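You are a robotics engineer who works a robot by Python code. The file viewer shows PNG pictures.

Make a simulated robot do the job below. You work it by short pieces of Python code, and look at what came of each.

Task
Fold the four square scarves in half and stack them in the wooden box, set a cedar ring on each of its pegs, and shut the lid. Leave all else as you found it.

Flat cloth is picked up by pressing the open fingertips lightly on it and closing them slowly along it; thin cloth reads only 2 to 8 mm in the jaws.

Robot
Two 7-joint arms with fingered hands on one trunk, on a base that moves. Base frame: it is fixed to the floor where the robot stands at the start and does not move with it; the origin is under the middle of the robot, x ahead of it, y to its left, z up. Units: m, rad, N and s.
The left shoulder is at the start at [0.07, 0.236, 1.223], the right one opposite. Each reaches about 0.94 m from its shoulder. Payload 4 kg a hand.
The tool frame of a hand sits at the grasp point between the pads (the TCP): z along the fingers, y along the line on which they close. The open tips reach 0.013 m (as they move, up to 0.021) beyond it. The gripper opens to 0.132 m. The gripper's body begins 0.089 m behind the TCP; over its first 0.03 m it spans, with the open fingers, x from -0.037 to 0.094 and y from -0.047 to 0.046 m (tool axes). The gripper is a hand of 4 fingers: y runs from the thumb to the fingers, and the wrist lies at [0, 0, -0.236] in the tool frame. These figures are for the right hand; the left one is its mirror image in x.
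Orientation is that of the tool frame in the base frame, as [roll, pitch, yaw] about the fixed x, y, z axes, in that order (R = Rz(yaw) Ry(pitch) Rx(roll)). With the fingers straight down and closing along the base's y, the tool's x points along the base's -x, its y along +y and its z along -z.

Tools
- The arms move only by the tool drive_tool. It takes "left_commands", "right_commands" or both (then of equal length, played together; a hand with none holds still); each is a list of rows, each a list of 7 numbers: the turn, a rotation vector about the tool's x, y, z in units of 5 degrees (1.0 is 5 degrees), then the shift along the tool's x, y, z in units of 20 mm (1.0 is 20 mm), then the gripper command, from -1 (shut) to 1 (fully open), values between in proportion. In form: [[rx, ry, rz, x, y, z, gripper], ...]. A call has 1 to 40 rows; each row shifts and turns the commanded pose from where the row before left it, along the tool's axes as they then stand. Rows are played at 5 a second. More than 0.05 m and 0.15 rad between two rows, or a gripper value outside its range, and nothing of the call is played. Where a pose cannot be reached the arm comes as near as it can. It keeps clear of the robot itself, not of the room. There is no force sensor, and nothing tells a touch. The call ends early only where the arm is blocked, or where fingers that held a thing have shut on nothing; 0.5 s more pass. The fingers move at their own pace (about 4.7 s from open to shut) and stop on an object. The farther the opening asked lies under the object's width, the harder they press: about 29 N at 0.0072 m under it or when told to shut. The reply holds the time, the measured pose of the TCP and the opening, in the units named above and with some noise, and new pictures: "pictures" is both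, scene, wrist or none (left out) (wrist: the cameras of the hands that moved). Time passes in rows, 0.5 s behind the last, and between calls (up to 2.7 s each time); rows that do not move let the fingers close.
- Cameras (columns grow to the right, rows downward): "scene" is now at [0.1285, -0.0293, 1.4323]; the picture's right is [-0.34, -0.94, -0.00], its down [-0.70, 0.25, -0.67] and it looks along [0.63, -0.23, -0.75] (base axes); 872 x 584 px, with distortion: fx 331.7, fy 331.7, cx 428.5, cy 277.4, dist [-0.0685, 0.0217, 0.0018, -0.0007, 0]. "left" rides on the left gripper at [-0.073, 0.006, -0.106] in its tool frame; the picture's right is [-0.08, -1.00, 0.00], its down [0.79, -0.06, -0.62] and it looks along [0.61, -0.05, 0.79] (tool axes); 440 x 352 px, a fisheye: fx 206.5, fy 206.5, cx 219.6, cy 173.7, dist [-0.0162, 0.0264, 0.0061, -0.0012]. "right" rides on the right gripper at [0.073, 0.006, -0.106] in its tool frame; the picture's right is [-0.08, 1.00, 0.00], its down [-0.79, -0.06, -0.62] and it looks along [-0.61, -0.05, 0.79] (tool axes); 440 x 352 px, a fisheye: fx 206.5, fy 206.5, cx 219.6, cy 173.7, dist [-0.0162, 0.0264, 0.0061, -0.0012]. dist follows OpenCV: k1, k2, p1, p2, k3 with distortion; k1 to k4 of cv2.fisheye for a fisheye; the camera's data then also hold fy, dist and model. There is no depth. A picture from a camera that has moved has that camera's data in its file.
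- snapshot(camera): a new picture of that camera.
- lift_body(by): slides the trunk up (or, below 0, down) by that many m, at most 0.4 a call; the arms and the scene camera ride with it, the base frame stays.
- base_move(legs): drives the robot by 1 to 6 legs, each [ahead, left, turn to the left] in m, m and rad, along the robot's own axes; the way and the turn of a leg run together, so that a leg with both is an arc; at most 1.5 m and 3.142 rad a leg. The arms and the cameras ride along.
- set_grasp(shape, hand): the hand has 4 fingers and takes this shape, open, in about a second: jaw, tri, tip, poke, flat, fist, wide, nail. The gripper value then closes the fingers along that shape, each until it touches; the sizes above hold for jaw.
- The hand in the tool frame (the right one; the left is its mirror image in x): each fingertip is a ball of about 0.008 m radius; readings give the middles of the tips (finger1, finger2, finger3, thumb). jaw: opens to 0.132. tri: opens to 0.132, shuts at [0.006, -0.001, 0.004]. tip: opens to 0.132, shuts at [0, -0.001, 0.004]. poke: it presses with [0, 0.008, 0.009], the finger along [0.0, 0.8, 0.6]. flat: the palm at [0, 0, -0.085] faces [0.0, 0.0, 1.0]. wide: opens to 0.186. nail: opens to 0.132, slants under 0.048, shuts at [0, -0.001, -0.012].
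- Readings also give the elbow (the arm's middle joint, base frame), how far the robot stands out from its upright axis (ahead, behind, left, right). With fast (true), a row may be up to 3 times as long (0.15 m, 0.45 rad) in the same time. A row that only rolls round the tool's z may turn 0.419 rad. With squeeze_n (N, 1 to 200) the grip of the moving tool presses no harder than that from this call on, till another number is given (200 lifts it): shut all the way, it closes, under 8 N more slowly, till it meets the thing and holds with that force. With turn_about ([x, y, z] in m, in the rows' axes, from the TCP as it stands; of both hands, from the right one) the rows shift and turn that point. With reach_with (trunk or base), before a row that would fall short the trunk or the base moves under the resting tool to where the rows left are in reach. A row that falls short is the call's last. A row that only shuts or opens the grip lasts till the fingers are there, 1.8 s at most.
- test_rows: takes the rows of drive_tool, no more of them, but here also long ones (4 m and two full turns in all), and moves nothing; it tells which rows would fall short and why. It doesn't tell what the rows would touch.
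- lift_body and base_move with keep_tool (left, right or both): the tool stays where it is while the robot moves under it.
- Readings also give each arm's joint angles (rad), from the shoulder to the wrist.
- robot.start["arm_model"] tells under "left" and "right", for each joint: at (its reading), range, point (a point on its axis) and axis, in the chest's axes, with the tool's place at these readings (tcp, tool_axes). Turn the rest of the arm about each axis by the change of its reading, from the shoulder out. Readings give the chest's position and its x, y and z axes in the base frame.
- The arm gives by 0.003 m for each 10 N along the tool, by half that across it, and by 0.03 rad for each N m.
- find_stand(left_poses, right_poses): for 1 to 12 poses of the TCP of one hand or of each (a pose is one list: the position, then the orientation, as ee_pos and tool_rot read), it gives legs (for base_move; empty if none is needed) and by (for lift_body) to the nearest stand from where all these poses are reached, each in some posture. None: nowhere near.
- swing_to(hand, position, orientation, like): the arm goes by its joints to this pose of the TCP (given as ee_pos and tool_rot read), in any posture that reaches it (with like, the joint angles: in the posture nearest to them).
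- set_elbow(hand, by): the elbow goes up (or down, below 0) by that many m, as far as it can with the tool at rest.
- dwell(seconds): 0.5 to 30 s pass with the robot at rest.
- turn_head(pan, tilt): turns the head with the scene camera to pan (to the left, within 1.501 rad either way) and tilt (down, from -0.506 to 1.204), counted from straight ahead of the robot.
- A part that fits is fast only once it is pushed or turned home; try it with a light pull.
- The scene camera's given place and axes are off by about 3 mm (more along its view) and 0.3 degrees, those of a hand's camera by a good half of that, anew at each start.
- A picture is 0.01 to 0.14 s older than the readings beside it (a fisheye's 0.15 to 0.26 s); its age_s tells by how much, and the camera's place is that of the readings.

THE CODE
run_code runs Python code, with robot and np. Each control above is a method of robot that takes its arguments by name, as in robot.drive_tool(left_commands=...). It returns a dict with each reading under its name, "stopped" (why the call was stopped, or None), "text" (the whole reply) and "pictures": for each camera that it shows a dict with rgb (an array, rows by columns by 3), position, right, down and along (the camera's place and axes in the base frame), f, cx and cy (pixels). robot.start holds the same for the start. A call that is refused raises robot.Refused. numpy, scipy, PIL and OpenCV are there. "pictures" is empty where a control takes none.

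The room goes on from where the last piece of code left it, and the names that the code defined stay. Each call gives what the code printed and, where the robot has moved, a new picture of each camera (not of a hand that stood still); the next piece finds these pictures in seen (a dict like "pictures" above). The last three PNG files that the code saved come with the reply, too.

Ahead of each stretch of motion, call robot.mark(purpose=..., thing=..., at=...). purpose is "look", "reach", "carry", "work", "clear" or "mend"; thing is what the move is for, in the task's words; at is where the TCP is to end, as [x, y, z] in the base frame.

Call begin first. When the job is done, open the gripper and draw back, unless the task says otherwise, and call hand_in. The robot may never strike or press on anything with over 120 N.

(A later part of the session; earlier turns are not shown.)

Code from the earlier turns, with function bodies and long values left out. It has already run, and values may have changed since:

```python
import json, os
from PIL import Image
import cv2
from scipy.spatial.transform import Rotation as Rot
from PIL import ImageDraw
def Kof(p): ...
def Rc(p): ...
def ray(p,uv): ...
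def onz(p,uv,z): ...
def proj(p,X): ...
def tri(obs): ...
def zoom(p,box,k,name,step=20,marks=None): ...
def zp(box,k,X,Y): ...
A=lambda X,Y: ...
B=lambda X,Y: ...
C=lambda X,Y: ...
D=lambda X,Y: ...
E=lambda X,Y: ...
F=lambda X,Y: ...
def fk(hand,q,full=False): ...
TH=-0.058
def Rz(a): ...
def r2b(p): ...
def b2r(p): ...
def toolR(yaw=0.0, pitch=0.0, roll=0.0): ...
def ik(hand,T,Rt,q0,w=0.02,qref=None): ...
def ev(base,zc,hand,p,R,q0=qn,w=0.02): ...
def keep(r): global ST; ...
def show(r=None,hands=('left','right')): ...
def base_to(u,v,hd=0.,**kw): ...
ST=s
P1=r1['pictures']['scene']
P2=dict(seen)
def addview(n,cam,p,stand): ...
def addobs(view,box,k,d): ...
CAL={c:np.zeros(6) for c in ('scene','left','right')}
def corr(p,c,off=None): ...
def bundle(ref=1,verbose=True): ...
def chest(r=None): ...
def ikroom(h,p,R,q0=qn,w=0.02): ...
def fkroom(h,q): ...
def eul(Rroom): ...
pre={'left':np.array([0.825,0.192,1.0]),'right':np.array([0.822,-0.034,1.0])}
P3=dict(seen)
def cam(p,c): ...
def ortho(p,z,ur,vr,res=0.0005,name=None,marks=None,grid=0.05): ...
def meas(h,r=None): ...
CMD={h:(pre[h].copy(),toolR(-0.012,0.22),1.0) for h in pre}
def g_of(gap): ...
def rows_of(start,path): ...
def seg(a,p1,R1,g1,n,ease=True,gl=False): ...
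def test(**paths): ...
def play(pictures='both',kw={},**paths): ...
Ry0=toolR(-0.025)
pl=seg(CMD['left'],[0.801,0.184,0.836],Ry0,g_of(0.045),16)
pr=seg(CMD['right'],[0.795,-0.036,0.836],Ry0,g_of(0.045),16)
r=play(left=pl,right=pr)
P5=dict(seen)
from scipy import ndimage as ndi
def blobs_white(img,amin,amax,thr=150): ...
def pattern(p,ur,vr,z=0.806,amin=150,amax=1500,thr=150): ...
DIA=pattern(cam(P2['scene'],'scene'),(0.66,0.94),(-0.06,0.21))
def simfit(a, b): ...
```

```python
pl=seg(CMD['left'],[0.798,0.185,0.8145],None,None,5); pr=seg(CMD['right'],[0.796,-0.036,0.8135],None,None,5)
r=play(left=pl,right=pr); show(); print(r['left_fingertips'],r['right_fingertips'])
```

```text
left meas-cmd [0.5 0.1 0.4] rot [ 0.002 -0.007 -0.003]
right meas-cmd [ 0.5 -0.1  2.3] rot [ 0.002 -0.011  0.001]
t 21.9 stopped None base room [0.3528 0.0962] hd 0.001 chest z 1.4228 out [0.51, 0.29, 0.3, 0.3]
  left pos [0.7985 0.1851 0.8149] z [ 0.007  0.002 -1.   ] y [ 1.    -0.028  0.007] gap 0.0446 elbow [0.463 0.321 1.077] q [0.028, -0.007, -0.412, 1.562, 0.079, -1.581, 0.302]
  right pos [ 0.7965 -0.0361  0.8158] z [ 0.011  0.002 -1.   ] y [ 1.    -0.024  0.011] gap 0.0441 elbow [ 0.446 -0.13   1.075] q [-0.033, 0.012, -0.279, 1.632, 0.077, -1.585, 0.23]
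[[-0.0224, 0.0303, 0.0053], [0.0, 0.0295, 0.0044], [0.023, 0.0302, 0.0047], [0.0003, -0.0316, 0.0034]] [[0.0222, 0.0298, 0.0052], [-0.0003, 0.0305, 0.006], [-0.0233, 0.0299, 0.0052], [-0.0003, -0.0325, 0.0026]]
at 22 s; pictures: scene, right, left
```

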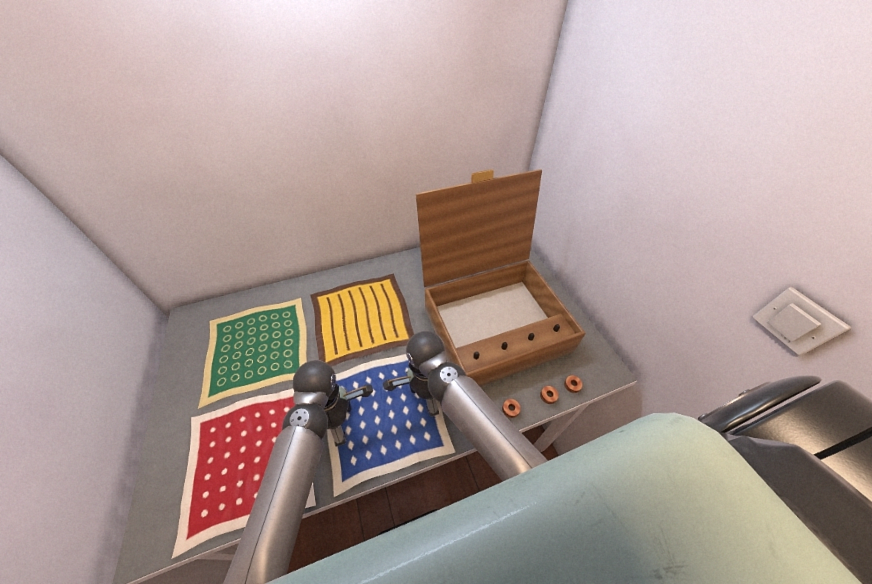

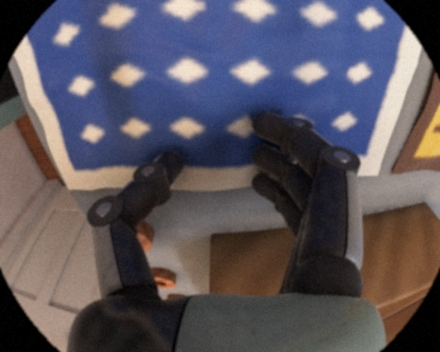

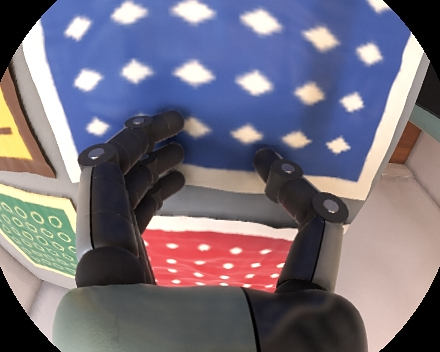

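```python
robot.mark(purpose='work',thing='blue scarf',at=r2b([0.798,0.185,0.812]).tolist())
def closing(a,gaps): return [(a[0],a[1],g_of(g)) for g in gaps]
pl=seg(CMD['left'],[0.798,0.185,0.812],None,None,2); pr=seg(CMD['right'],CMD['right'][0],None,None,2)
gaps=[0.040,0.035,0.030,0.025,0.020,0.015,0,0,0]
pl+=closing(pl[-1],gaps); pr+=closing(pr[-1],gaps)
r=play(left=pl,right=pr); show(); print(r['left_fingertips'],r['right_fingertips'])
```

```text
left meas-cmd [ 0.1 -0.6  0.8] rot [ 0.002 -0.006 -0.003]
right meas-cmd [1.8 0.4 2.2] rot [-0.    -0.011  0.003]
STOPPED stopped in row 3 (left hand): the held thing left the tool; the commanded pose is now the measured one
t 23.9 stopped stopped in row 3 (left hand): the held thing left the tool; the commanded pose is now the measured one base room [0.3528 0.0962] hd 0.001 chest z 1.4228 out [0.51, 0.29, 0.3, 0.3]
  left pos [0.7981 0.1844 0.8128] z [ 0.006  0.002 -1.   ] y [ 1.    -0.028  0.006] gap 0.0396 elbow [0.463 0.321 1.077] q [0.026, -0.005, -0.414, 1.559, 0.079, -1.578, 0.304]
  right pos [ 0.7978 -0.0356  0.8157] z [ 0.011 -0.    -1.   ] y [ 1.    -0.022  0.011] gap 0.0394 elbow [ 0.447 -0.131  1.075] q [-0.03, 0.014, -0.283, 1.63, 0.077, -1.587, 0.232]
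[[-0.0229, 0.0276, 0.0044], [0.0001, 0.0272, 0.0044], [0.023, 0.0275, 0.0052], [-0.0004, -0.0279, 0.0026]] [[0.0232, 0.0277, 0.0051], [-0.0003, 0.0267, 0.0048], [-0.0234, 0.0278, 0.0049], [-0.0002, -0.0289, 0.0026]]
at 24 s; pictures: scene, right, left
```

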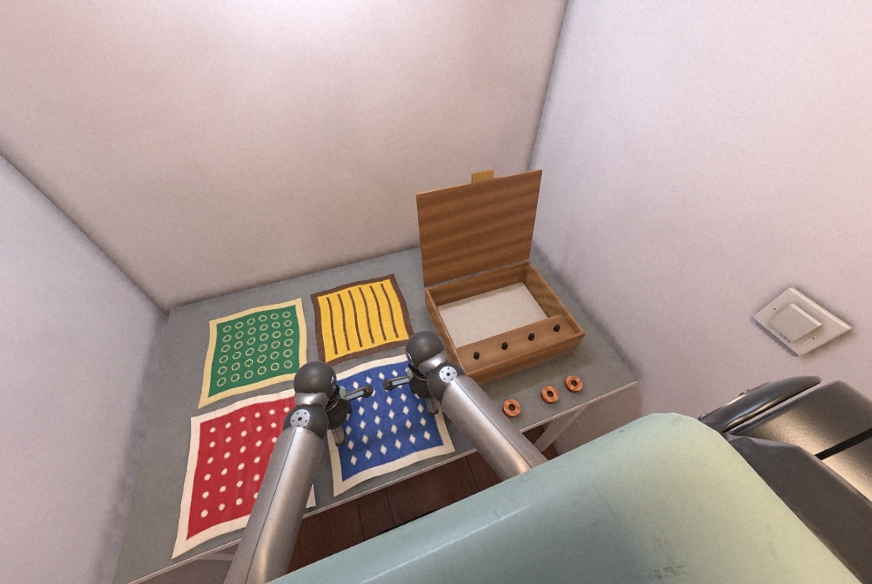

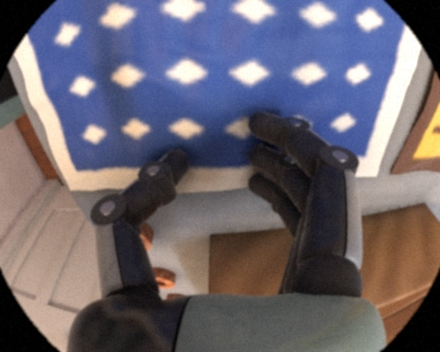

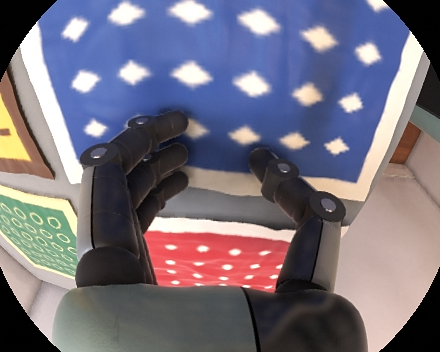

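```python
def resync(*hands):
    for h in hands or ('left','right'):
        m=meas(h); CMD[h]=(m[0],m[1],CMD[h][2])
resync()
Ry1=toolR(-0.025,0.022)
pl=seg(CMD['left'],[0.798,0.1845,0.8105],Ry1,g_of(0.040),2); pr=seg(CMD['right'],[0.7965,-0.036,0.8135],Ry1,g_of(0.040),2)
gaps=[0.035,0.030,0.025,0.020,0.015,0,0,0]
pl+=closing(pl[-1],gaps); pr+=closing(pr[-1],gaps)
r=play(left=pl,right=pr); show(); print(r['left_fingertips'],r['right_fingertips'])
```

```text
left meas-cmd [1.1 0.1 2.3] rot [-0.003  0.002 -0.003]
right meas-cmd [-0.7 -0.   2.5] rot [-0.003  0.004  0.002]
STOPPED stopped in row 4 (left hand): the held thing left the tool; the commanded pose is now the measured one
t 26.1 stopped stopped in row 4 (left hand): the held thing left the tool; the commanded pose is now the measured one base room [0.3528 0.0962] hd 0.001 chest z 1.4228 out [0.51, 0.29, 0.3, 0.3]
  left pos [0.7991 0.1846 0.8128] z [ 0.02  -0.004 -1.   ] y [ 0.999 -0.028  0.02 ] gap 0.029 elbow [0.461 0.322 1.076] q [0.019, -0.003, -0.412, 1.566, 0.079, -1.564, 0.302]
  right pos [ 0.7958 -0.036   0.816 ] z [ 0.018 -0.003 -1.   ] y [ 1.    -0.023  0.018] gap 0.0313 elbow [ 0.444 -0.133  1.075] q [-0.037, 0.021, -0.291, 1.641, 0.08, -1.581, 0.237]
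[[-0.0229, 0.0232, 0.005], [-0.0007, 0.0222, 0.0047], [0.0225, 0.0241, 0.0062], [0.0001, -0.0234, 0.0029]] [[0.0234, 0.0253, 0.0062], [0.0003, 0.0261, 0.0054], [-0.023, 0.0242, 0.0065], [0.0002, -0.0256, 0.0035]]
at 26 s; pictures: scene, right, left
```

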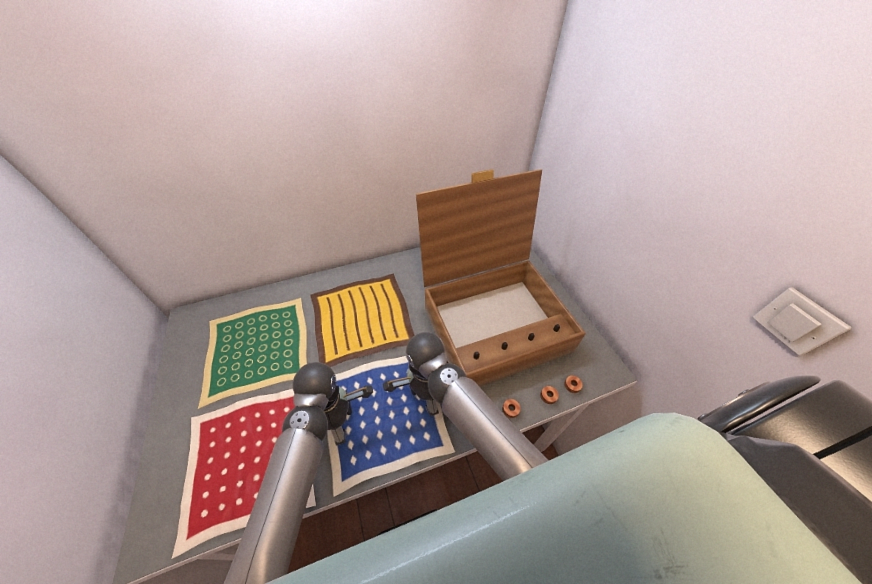

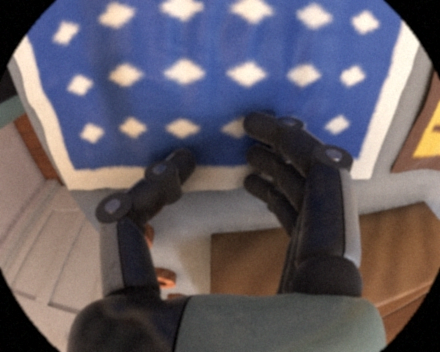

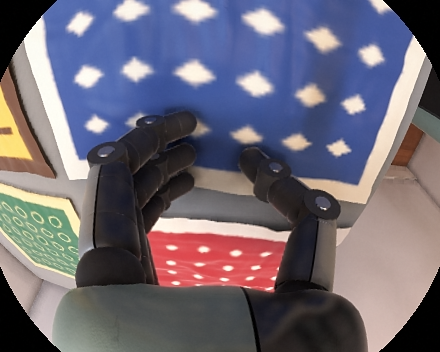

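```python
P6=dict(seen); show()
ims=[]
for h in ('left','right'):
    a=Image.fromarray(P5[h]['rgb']).crop((40,0,410,240)).resize((740,480),Image.BICUBIC); b=Image.fromarray(P6[h]['rgb']).crop((40,0,410,240)).resize((740,480),Image.BICUBIC); ims+=[a,b]
W=Image.new('RGB',(1480,960))
for i,im in enumerate(ims): W.paste(im,((i%2)*740,(i//2)*480))
W.save('a.png')
ortho(cam(P6['left'],'left'),0.802,(0.62,0.98),(0.03,0.26),0.0004,'b.png',marks=DIA+[-0.004,0.002])
ortho(cam(P6['right'],'right'),0.8025,(0.62,0.98),(-0.12,0.10),0.0004,'c.png',marks=DIA+[0.0016,0])
```

```text
t 26.1 stopped stopped in row 4 (left hand): the held thing left the tool; the commanded pose is now the measured one base room [0.3528 0.0962] hd 0.001 chest z 1.4228 out [0.51, 0.29, 0.3, 0.3]
  left pos [0.7991 0.1846 0.8128] z [ 0.02  -0.004 -1.   ] y [ 0.999 -0.028  0.02 ] gap 0.029 elbow [0.461 0.322 1.076] q [0.019, -0.003, -0.412, 1.566, 0.079, -1.564, 0.302]
  right pos [ 0.7958 -0.036   0.816 ] z [ 0.018 -0.003 -1.   ] y [ 1.    -0.023  0.018] gap 0.0313 elbow [ 0.444 -0.133  1.075] q [-0.037, 0.021, -0.291, 1.641, 0.08, -1.581, 0.237]
at 26 s; pictures: a.png, b.png, c.png
```

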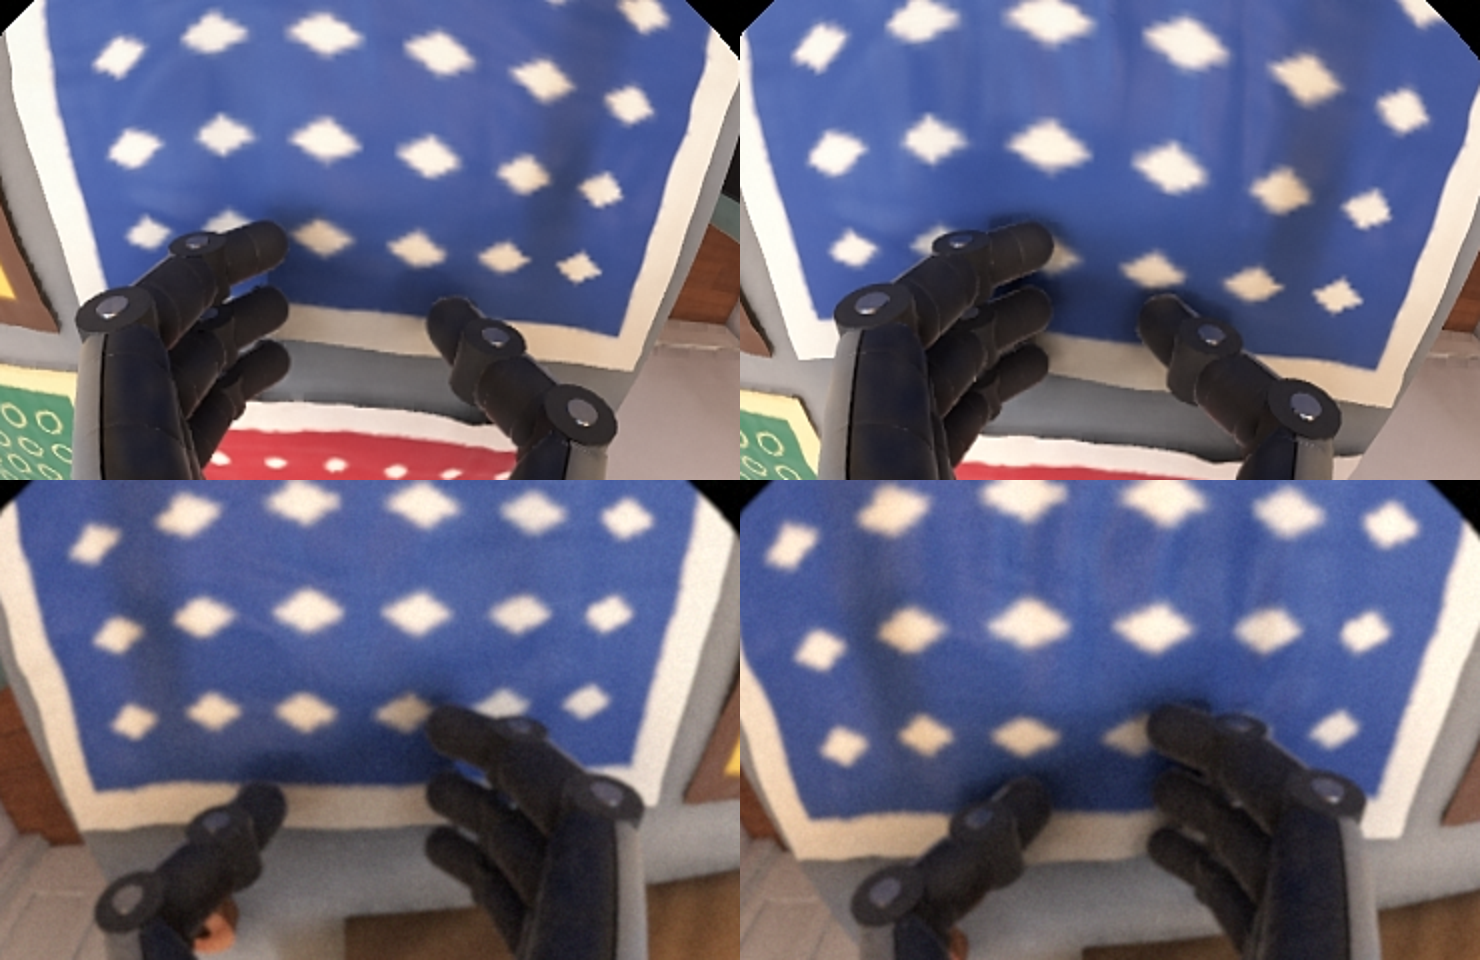

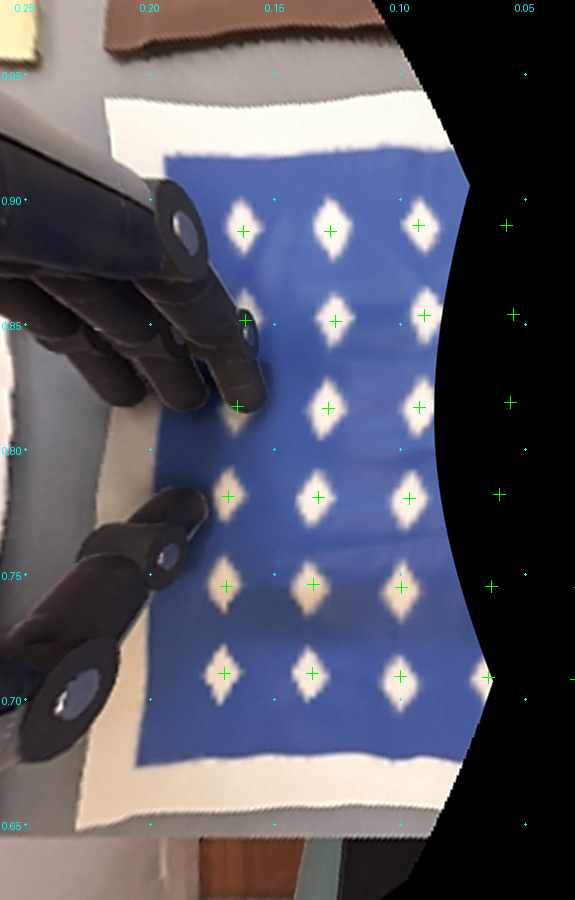

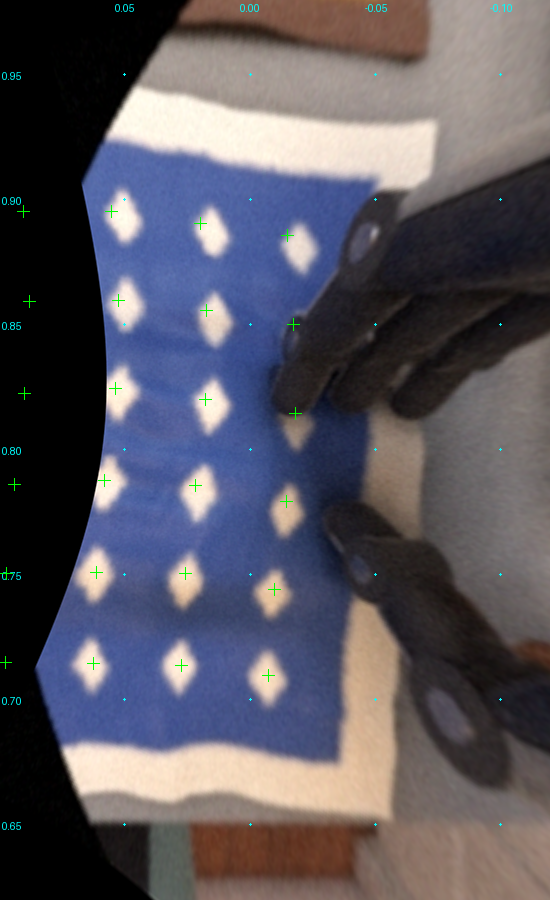

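```python
resync()
pl=seg(CMD['left'],[0.7985,0.1845,0.8105],Ry1,g_of(0.029),1); pr=seg(CMD['right'],[0.796,-0.036,0.8137],Ry1,g_of(0.031),1)
gaps=[0]*7
pl+=closing(pl[-1],gaps); pr+=closing(pr[-1],gaps)
r=play(left=pl,right=pr); show(); print(r['left_fingertips'],r['right_fingertips']); print(r['text'][:300])
```

```text
left meas-cmd [-2.2 -0.2  2.8] rot [-0.002  0.006 -0.002]
right meas-cmd [-3.3  0.1  2.8] rot [-0.001  0.016  0.006]
STOPPED stopped in row 2 (left hand): the held thing left the tool; the commanded pose is now the measured one
t 29.3 stopped stopped in row 2 (left hand): the held thing left the tool; the commanded pose is now the measured one base room [0.3531 0.0962] hd 0.001 chest z 1.4226 out [0.49, 0.29, 0.3, 0.3]
  left pos [0.7963 0.1843 0.8133] z [ 0.016 -0.002 -1.   ] y [ 1.    -0.027  0.016] gap 0.0 elbow [0.46  0.323 1.076] q [0.016, -0.002, -0.415, 1.573, 0.08, -1.571, 0.304]
  right pos [ 0.7927 -0.0359  0.8165] z [ 0.006 -0.001 -1.   ] y [ 1.    -0.019  0.006] gap 0.0013 elbow [ 0.443 -0.132  1.075] q [-0.04, 0.016, -0.283, 1.642, 0.077, -1.593, 0.23]
[[-0.0238, 0.0003, 0.0051], [0.0002, 0.0019, 0.0057], [0.0227, 0.0043, 0.0046], [-0.0006, -0.0109, 0.0037]] [[0.0224, -0.0012, 0.0049], [0.0011, 0.0013, 0.0057], [-0.0227, 0.0201, 0.0047], [0.0004, -0.014, 0.0038]]
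t: 29.3
left_ee_pos: [0.8056, 0.1378, 0.8133]
left_tool_rot: [3.126, 0.002, 1.486]
left_finger_gap: 0.0
left_shape: jaw
left_fingertips: [[-0.0238, 0.0003, 0.0051], [0.0002, 0.0019, 0.0057], [0.0227, 0.0043, 0.0046], [-0.0006, -0.0109, 0.0037]]
left_joint angles: [0.016, -0.002, -0.415, 1.573, 0.08,
at 29 s; pictures: scene, right, left
```

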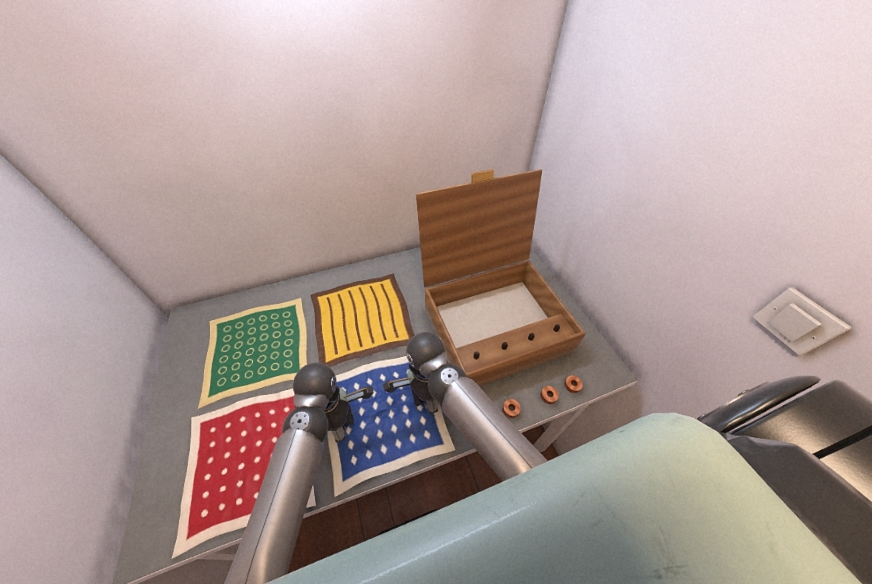

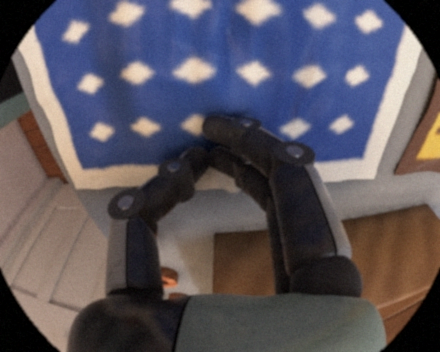

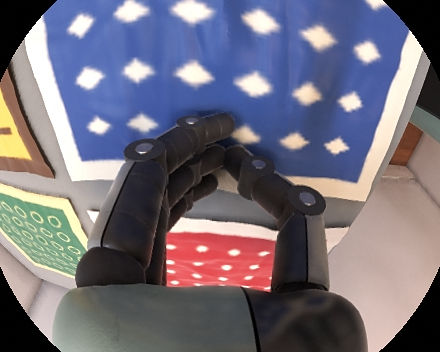

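```python
P7=dict(seen)
zoom(P7['left'],(60,40,400,240),4,'a.png',step=0); zoom(P7['right'],(50,30,400,240),4,'b.png',step=0)
oa=ortho(cam(P7['left'],'left'),0.802,(0.62,0.98),(0.07,0.26),0.0004,'t1.png',marks=DIA+[-0.004,0.002])
ob=ortho(cam(P7['right'],'right'),0.8025,(0.62,0.98),(-0.12,0.07),0.0004,'t2.png',marks=DIA+[0.0016,0])
def hcat(names,out):
    ims=[Image.open(n) for n in names]; W=Image.new('RGB',(sum(i.width for i in ims),max(i.height for i in ims))); x=0
    for i in ims: W.paste(i,(x,0)); x+=i.width
    for n in names: os.remove(n)
    W.save(out)
hcat(['t1.png','t2.png'],'c.png')
```

```text
at 29 s; pictures: a.png, b.png, c.png
```

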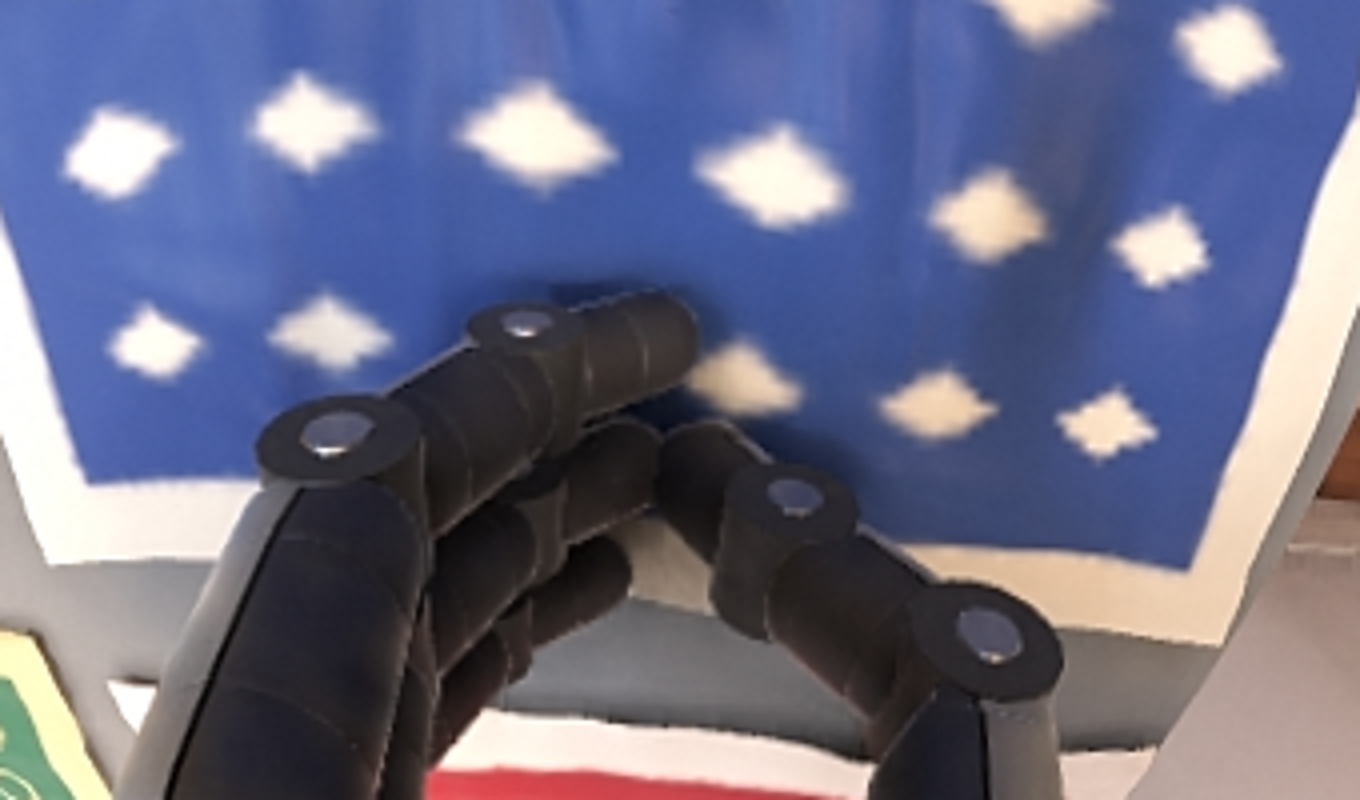

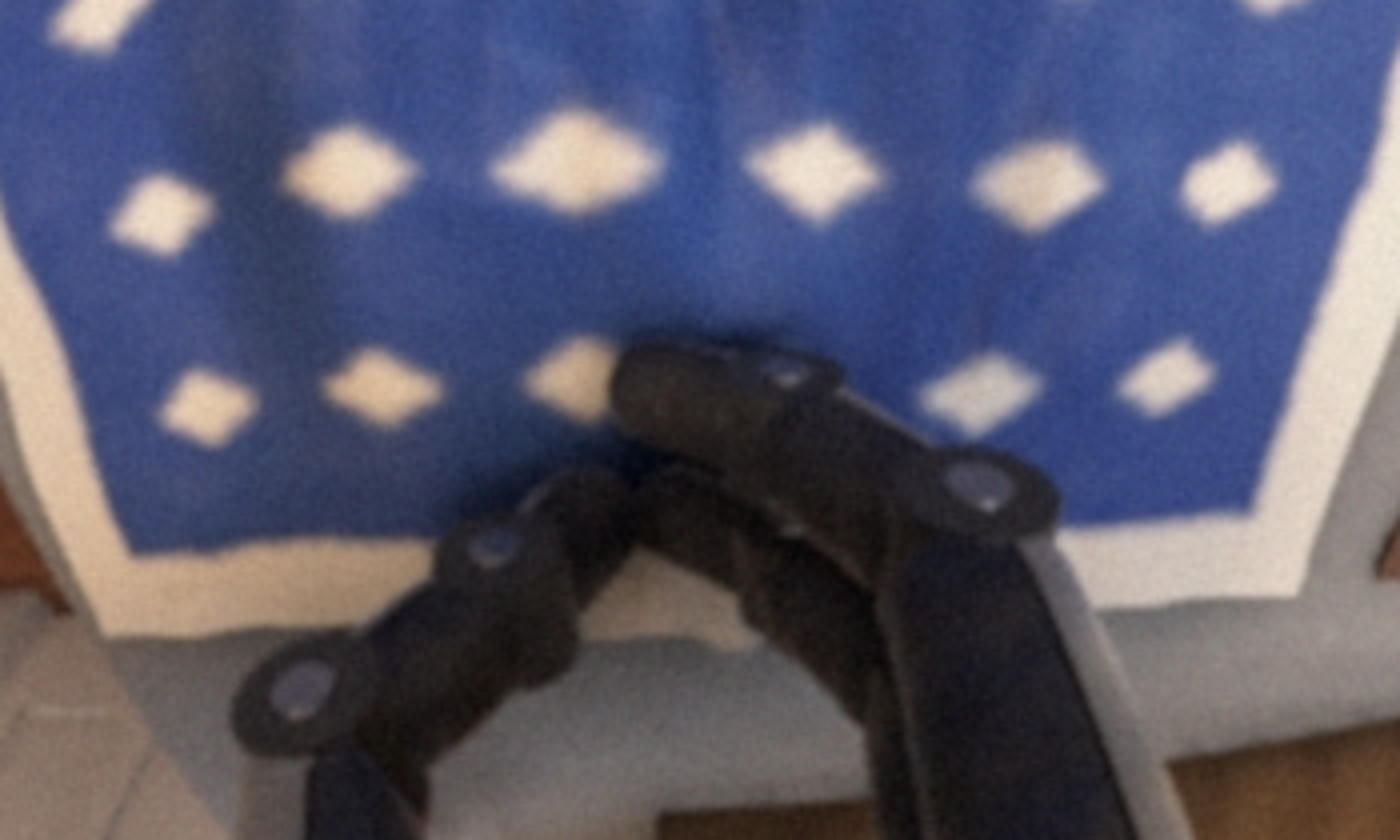

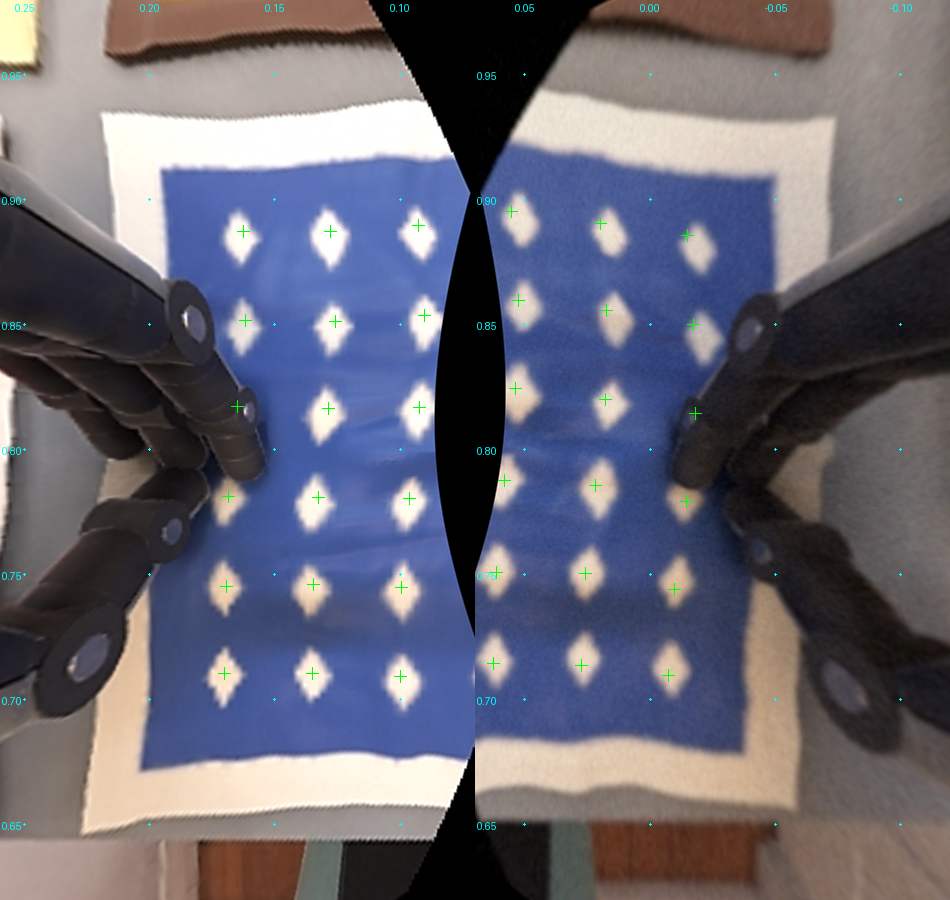

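```python
o=ortho(cam(P3['left'],'left'),0.803,(0.63,1.27),(0.0,0.56),0.0005,'a.png')
def enh(img,lo,hi,ch=None):
    g=img.astype(float).mean(2) if ch is None else img[...,ch].astype(float)
    return np.clip((g-lo)/(hi-lo)*255,0,255).astype(np.uint8)
oa=ortho(cam(P7['left'],'left'),0.802,(0.63,0.96),(0.07,0.24),0.0003); ob=ortho(cam(P7['right'],'right'),0.8025,(0.63,0.96),(-0.10,0.07),0.0003)
Image.fromarray(np.c_[enh(oa,110,210,2),enh(cv2.GaussianBlur(ob,(0,0),2),70,170,2)]).save('b.png')
```

```text
at 29 s; pictures: a.png, b.png
```

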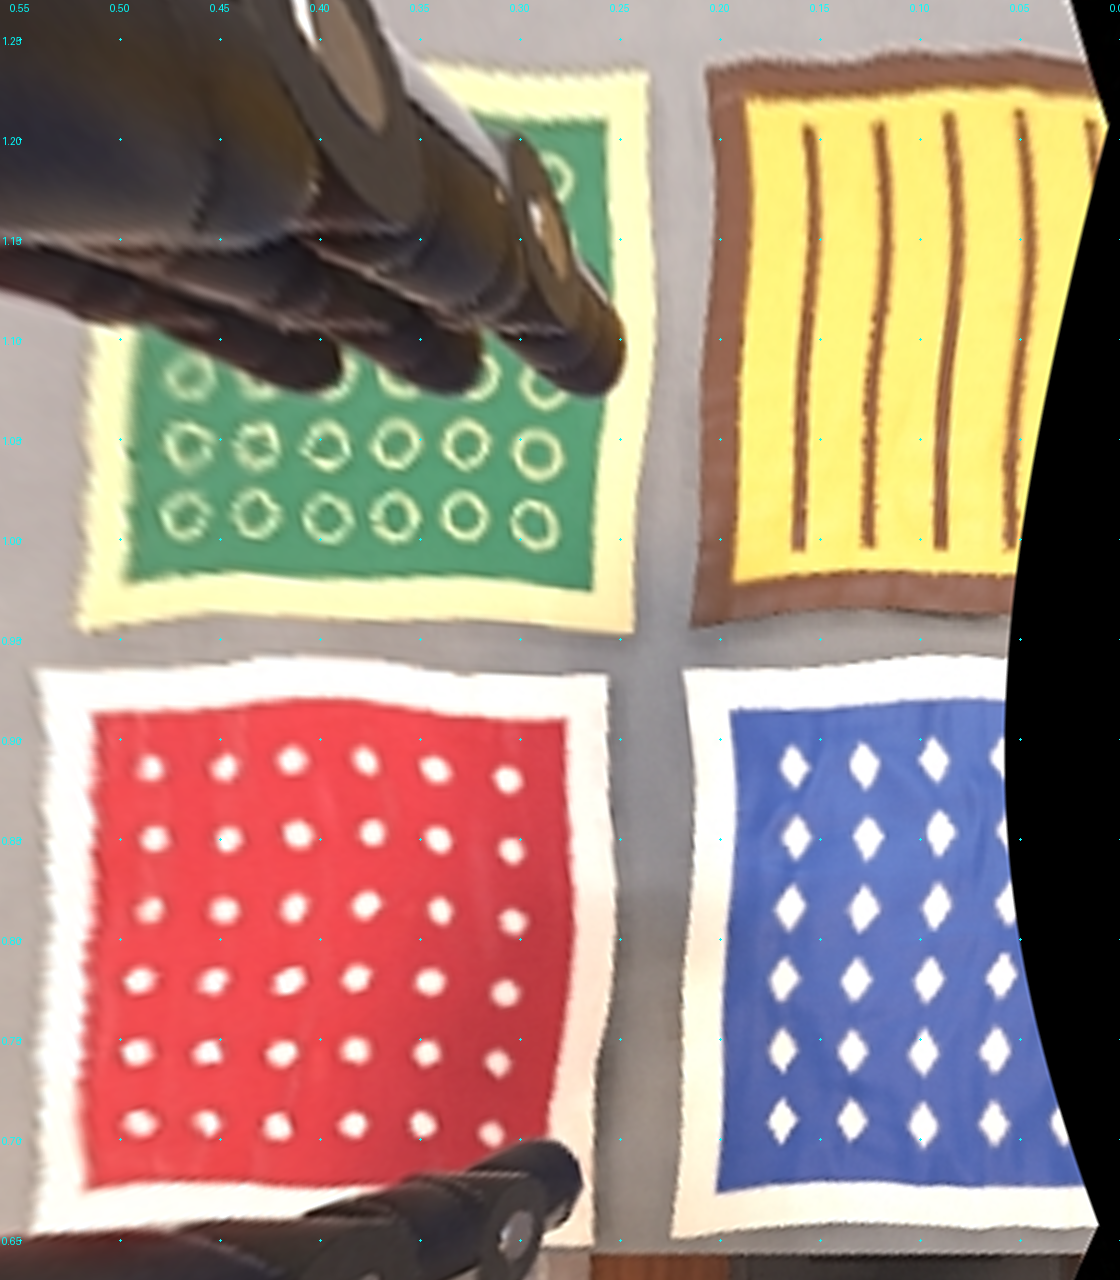

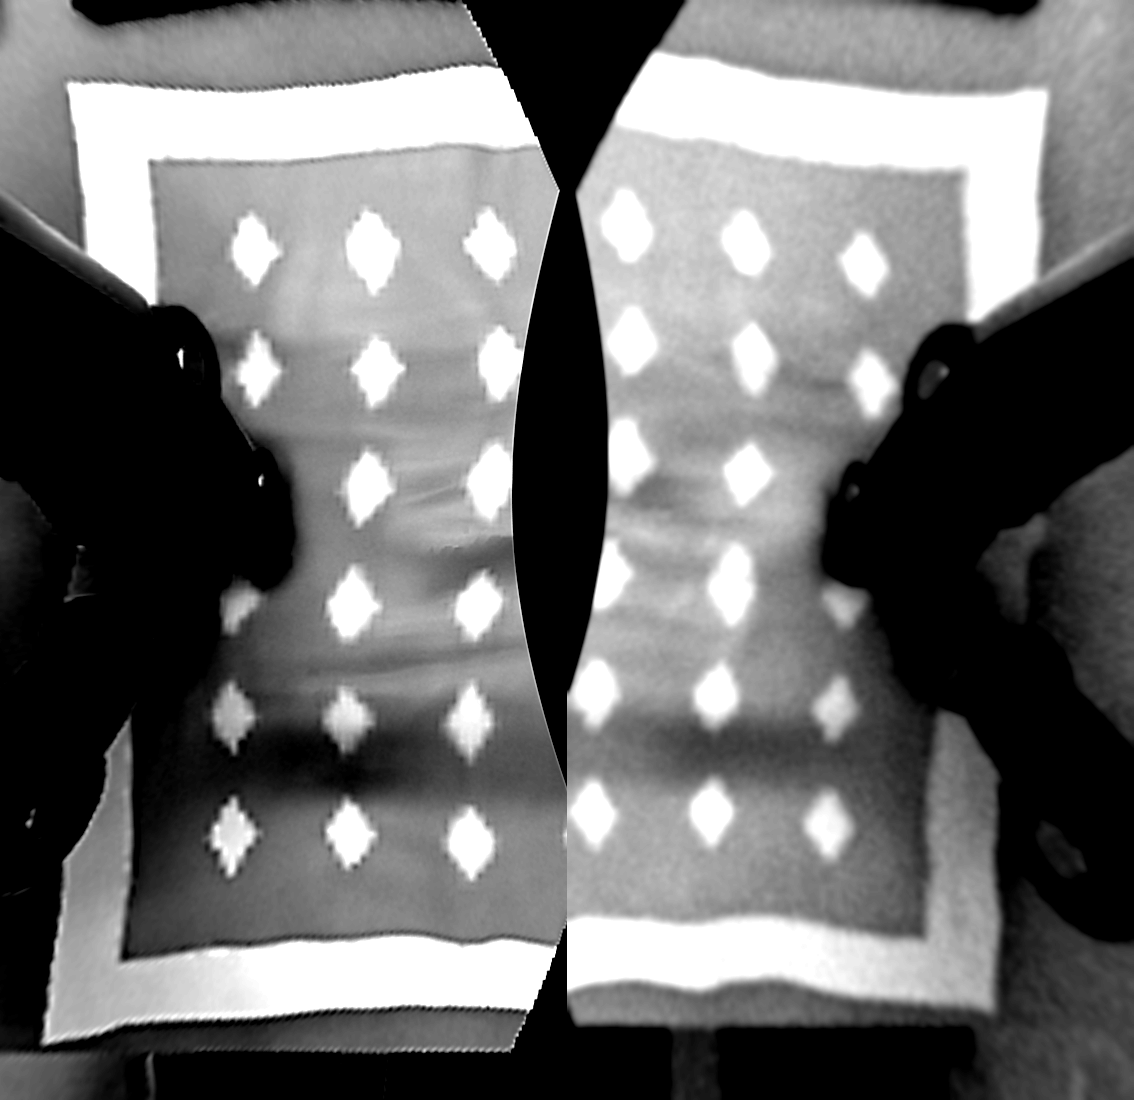

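```python
robot.mark(purpose='mend',thing='blue scarf',at=r2b([0.798,0.181,0.8105]).tolist())
resync()
Ry2=toolR(-0.025,0.006); G=g_of(0.10)
def regrip(h,p):
    a=seg(CMD[h],np.array(p)+[0,0,0.012],Ry2,G,3); a+=seg(a[-1],np.array(p)+[0,0,0.008],None,G,14,ease=False); a+=seg(a[-1],p,None,G,4); return a
r=play(left=regrip('left',[0.797,0.182,0.8105]),right=regrip('right',[0.7955,-0.033,0.8135])); show(); print(r['left_fingertips'],r['right_fingertips'])
```

```text
left meas-cmd [1.6 0.1 0.9] rot [-0.    -0.001 -0.003]
right meas-cmd [ 0.7 -0.   2.1] rot [ 0.001 -0.005 -0.004]
t 34.1 stopped None base room [0.3528 0.0962] hd 0.001 chest z 1.4229 out [0.52, 0.29, 0.3, 0.3]
  left pos [0.7986 0.1821 0.8114] z [ 0.007 -0.    -1.   ] y [ 1.    -0.028  0.007] gap 0.097 elbow [0.464 0.319 1.077] q [0.028, -0.01, -0.414, 1.548, 0.079, -1.571, 0.304]
  right pos [ 0.7962 -0.033   0.8156] z [ 0.011  0.001 -1.   ] y [ 1.    -0.029  0.011] gap 0.1009 elbow [ 0.446 -0.13   1.075] q [-0.03, 0.012, -0.29, 1.628, 0.082, -1.583, 0.239]
[[-0.0234, 0.0589, 0.0049], [0.0, 0.056, 0.0053], [0.0238, 0.0575, 0.0051], [-0.0002, -0.06, 0.0033]] [[0.0228, 0.0591, 0.0055], [-0.0004, 0.0581, 0.0048], [-0.0231, 0.0568, 0.005], [0.0004, -0.0598, 0.0034]]
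at 34 s; pictures: scene, right, left
```

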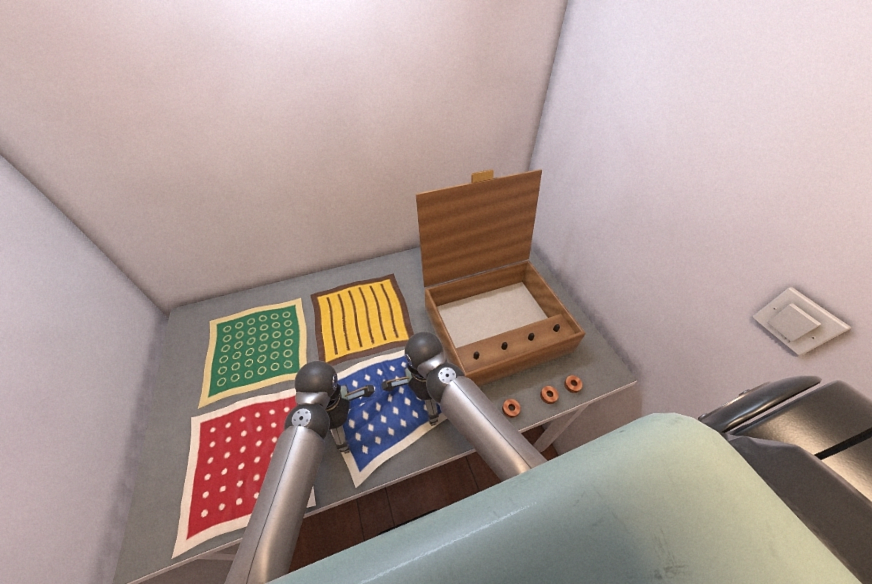

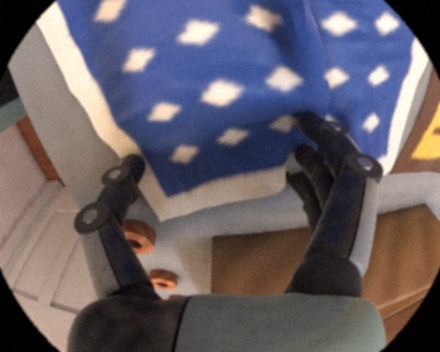

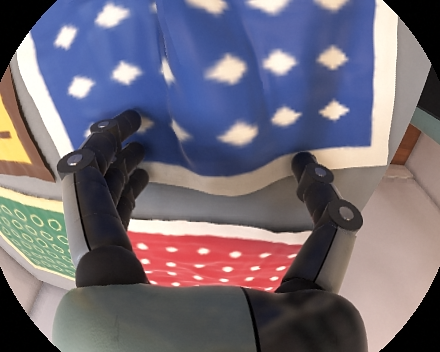

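```python
P8=dict(seen)
zoom(P8['right'],(30,0,440,260),3,'t1.png',step=0); zoom(P8['scene'],(290,330,470,500),5,'t2.png',step=0); hcat(['t1.png','t2.png'],'a.png')
zoom(P8['left'],(20,0,420,260),4,'b.png',step=0)
ortho(cam(P8['left'],'left'),0.802,(0.62,0.98),(0.07,0.26),0.0004,'t1.png',marks=DIA+[-0.004,0.002])
ortho(cam(P8['right'],'right'),0.8025,(0.62,0.98),(-0.12,0.07),0.0004,'t2.png',marks=DIA+[0.0016,0])
ortho(cam(P8['scene'],'scene'),0.806,(0.62,0.98),(-0.12,0.26),0.0004,'t3.png')
hcat(['t1.png','t2.png','t3.png'],'c.png')
```

```text
at 34 s; pictures: b.png, c.png
```

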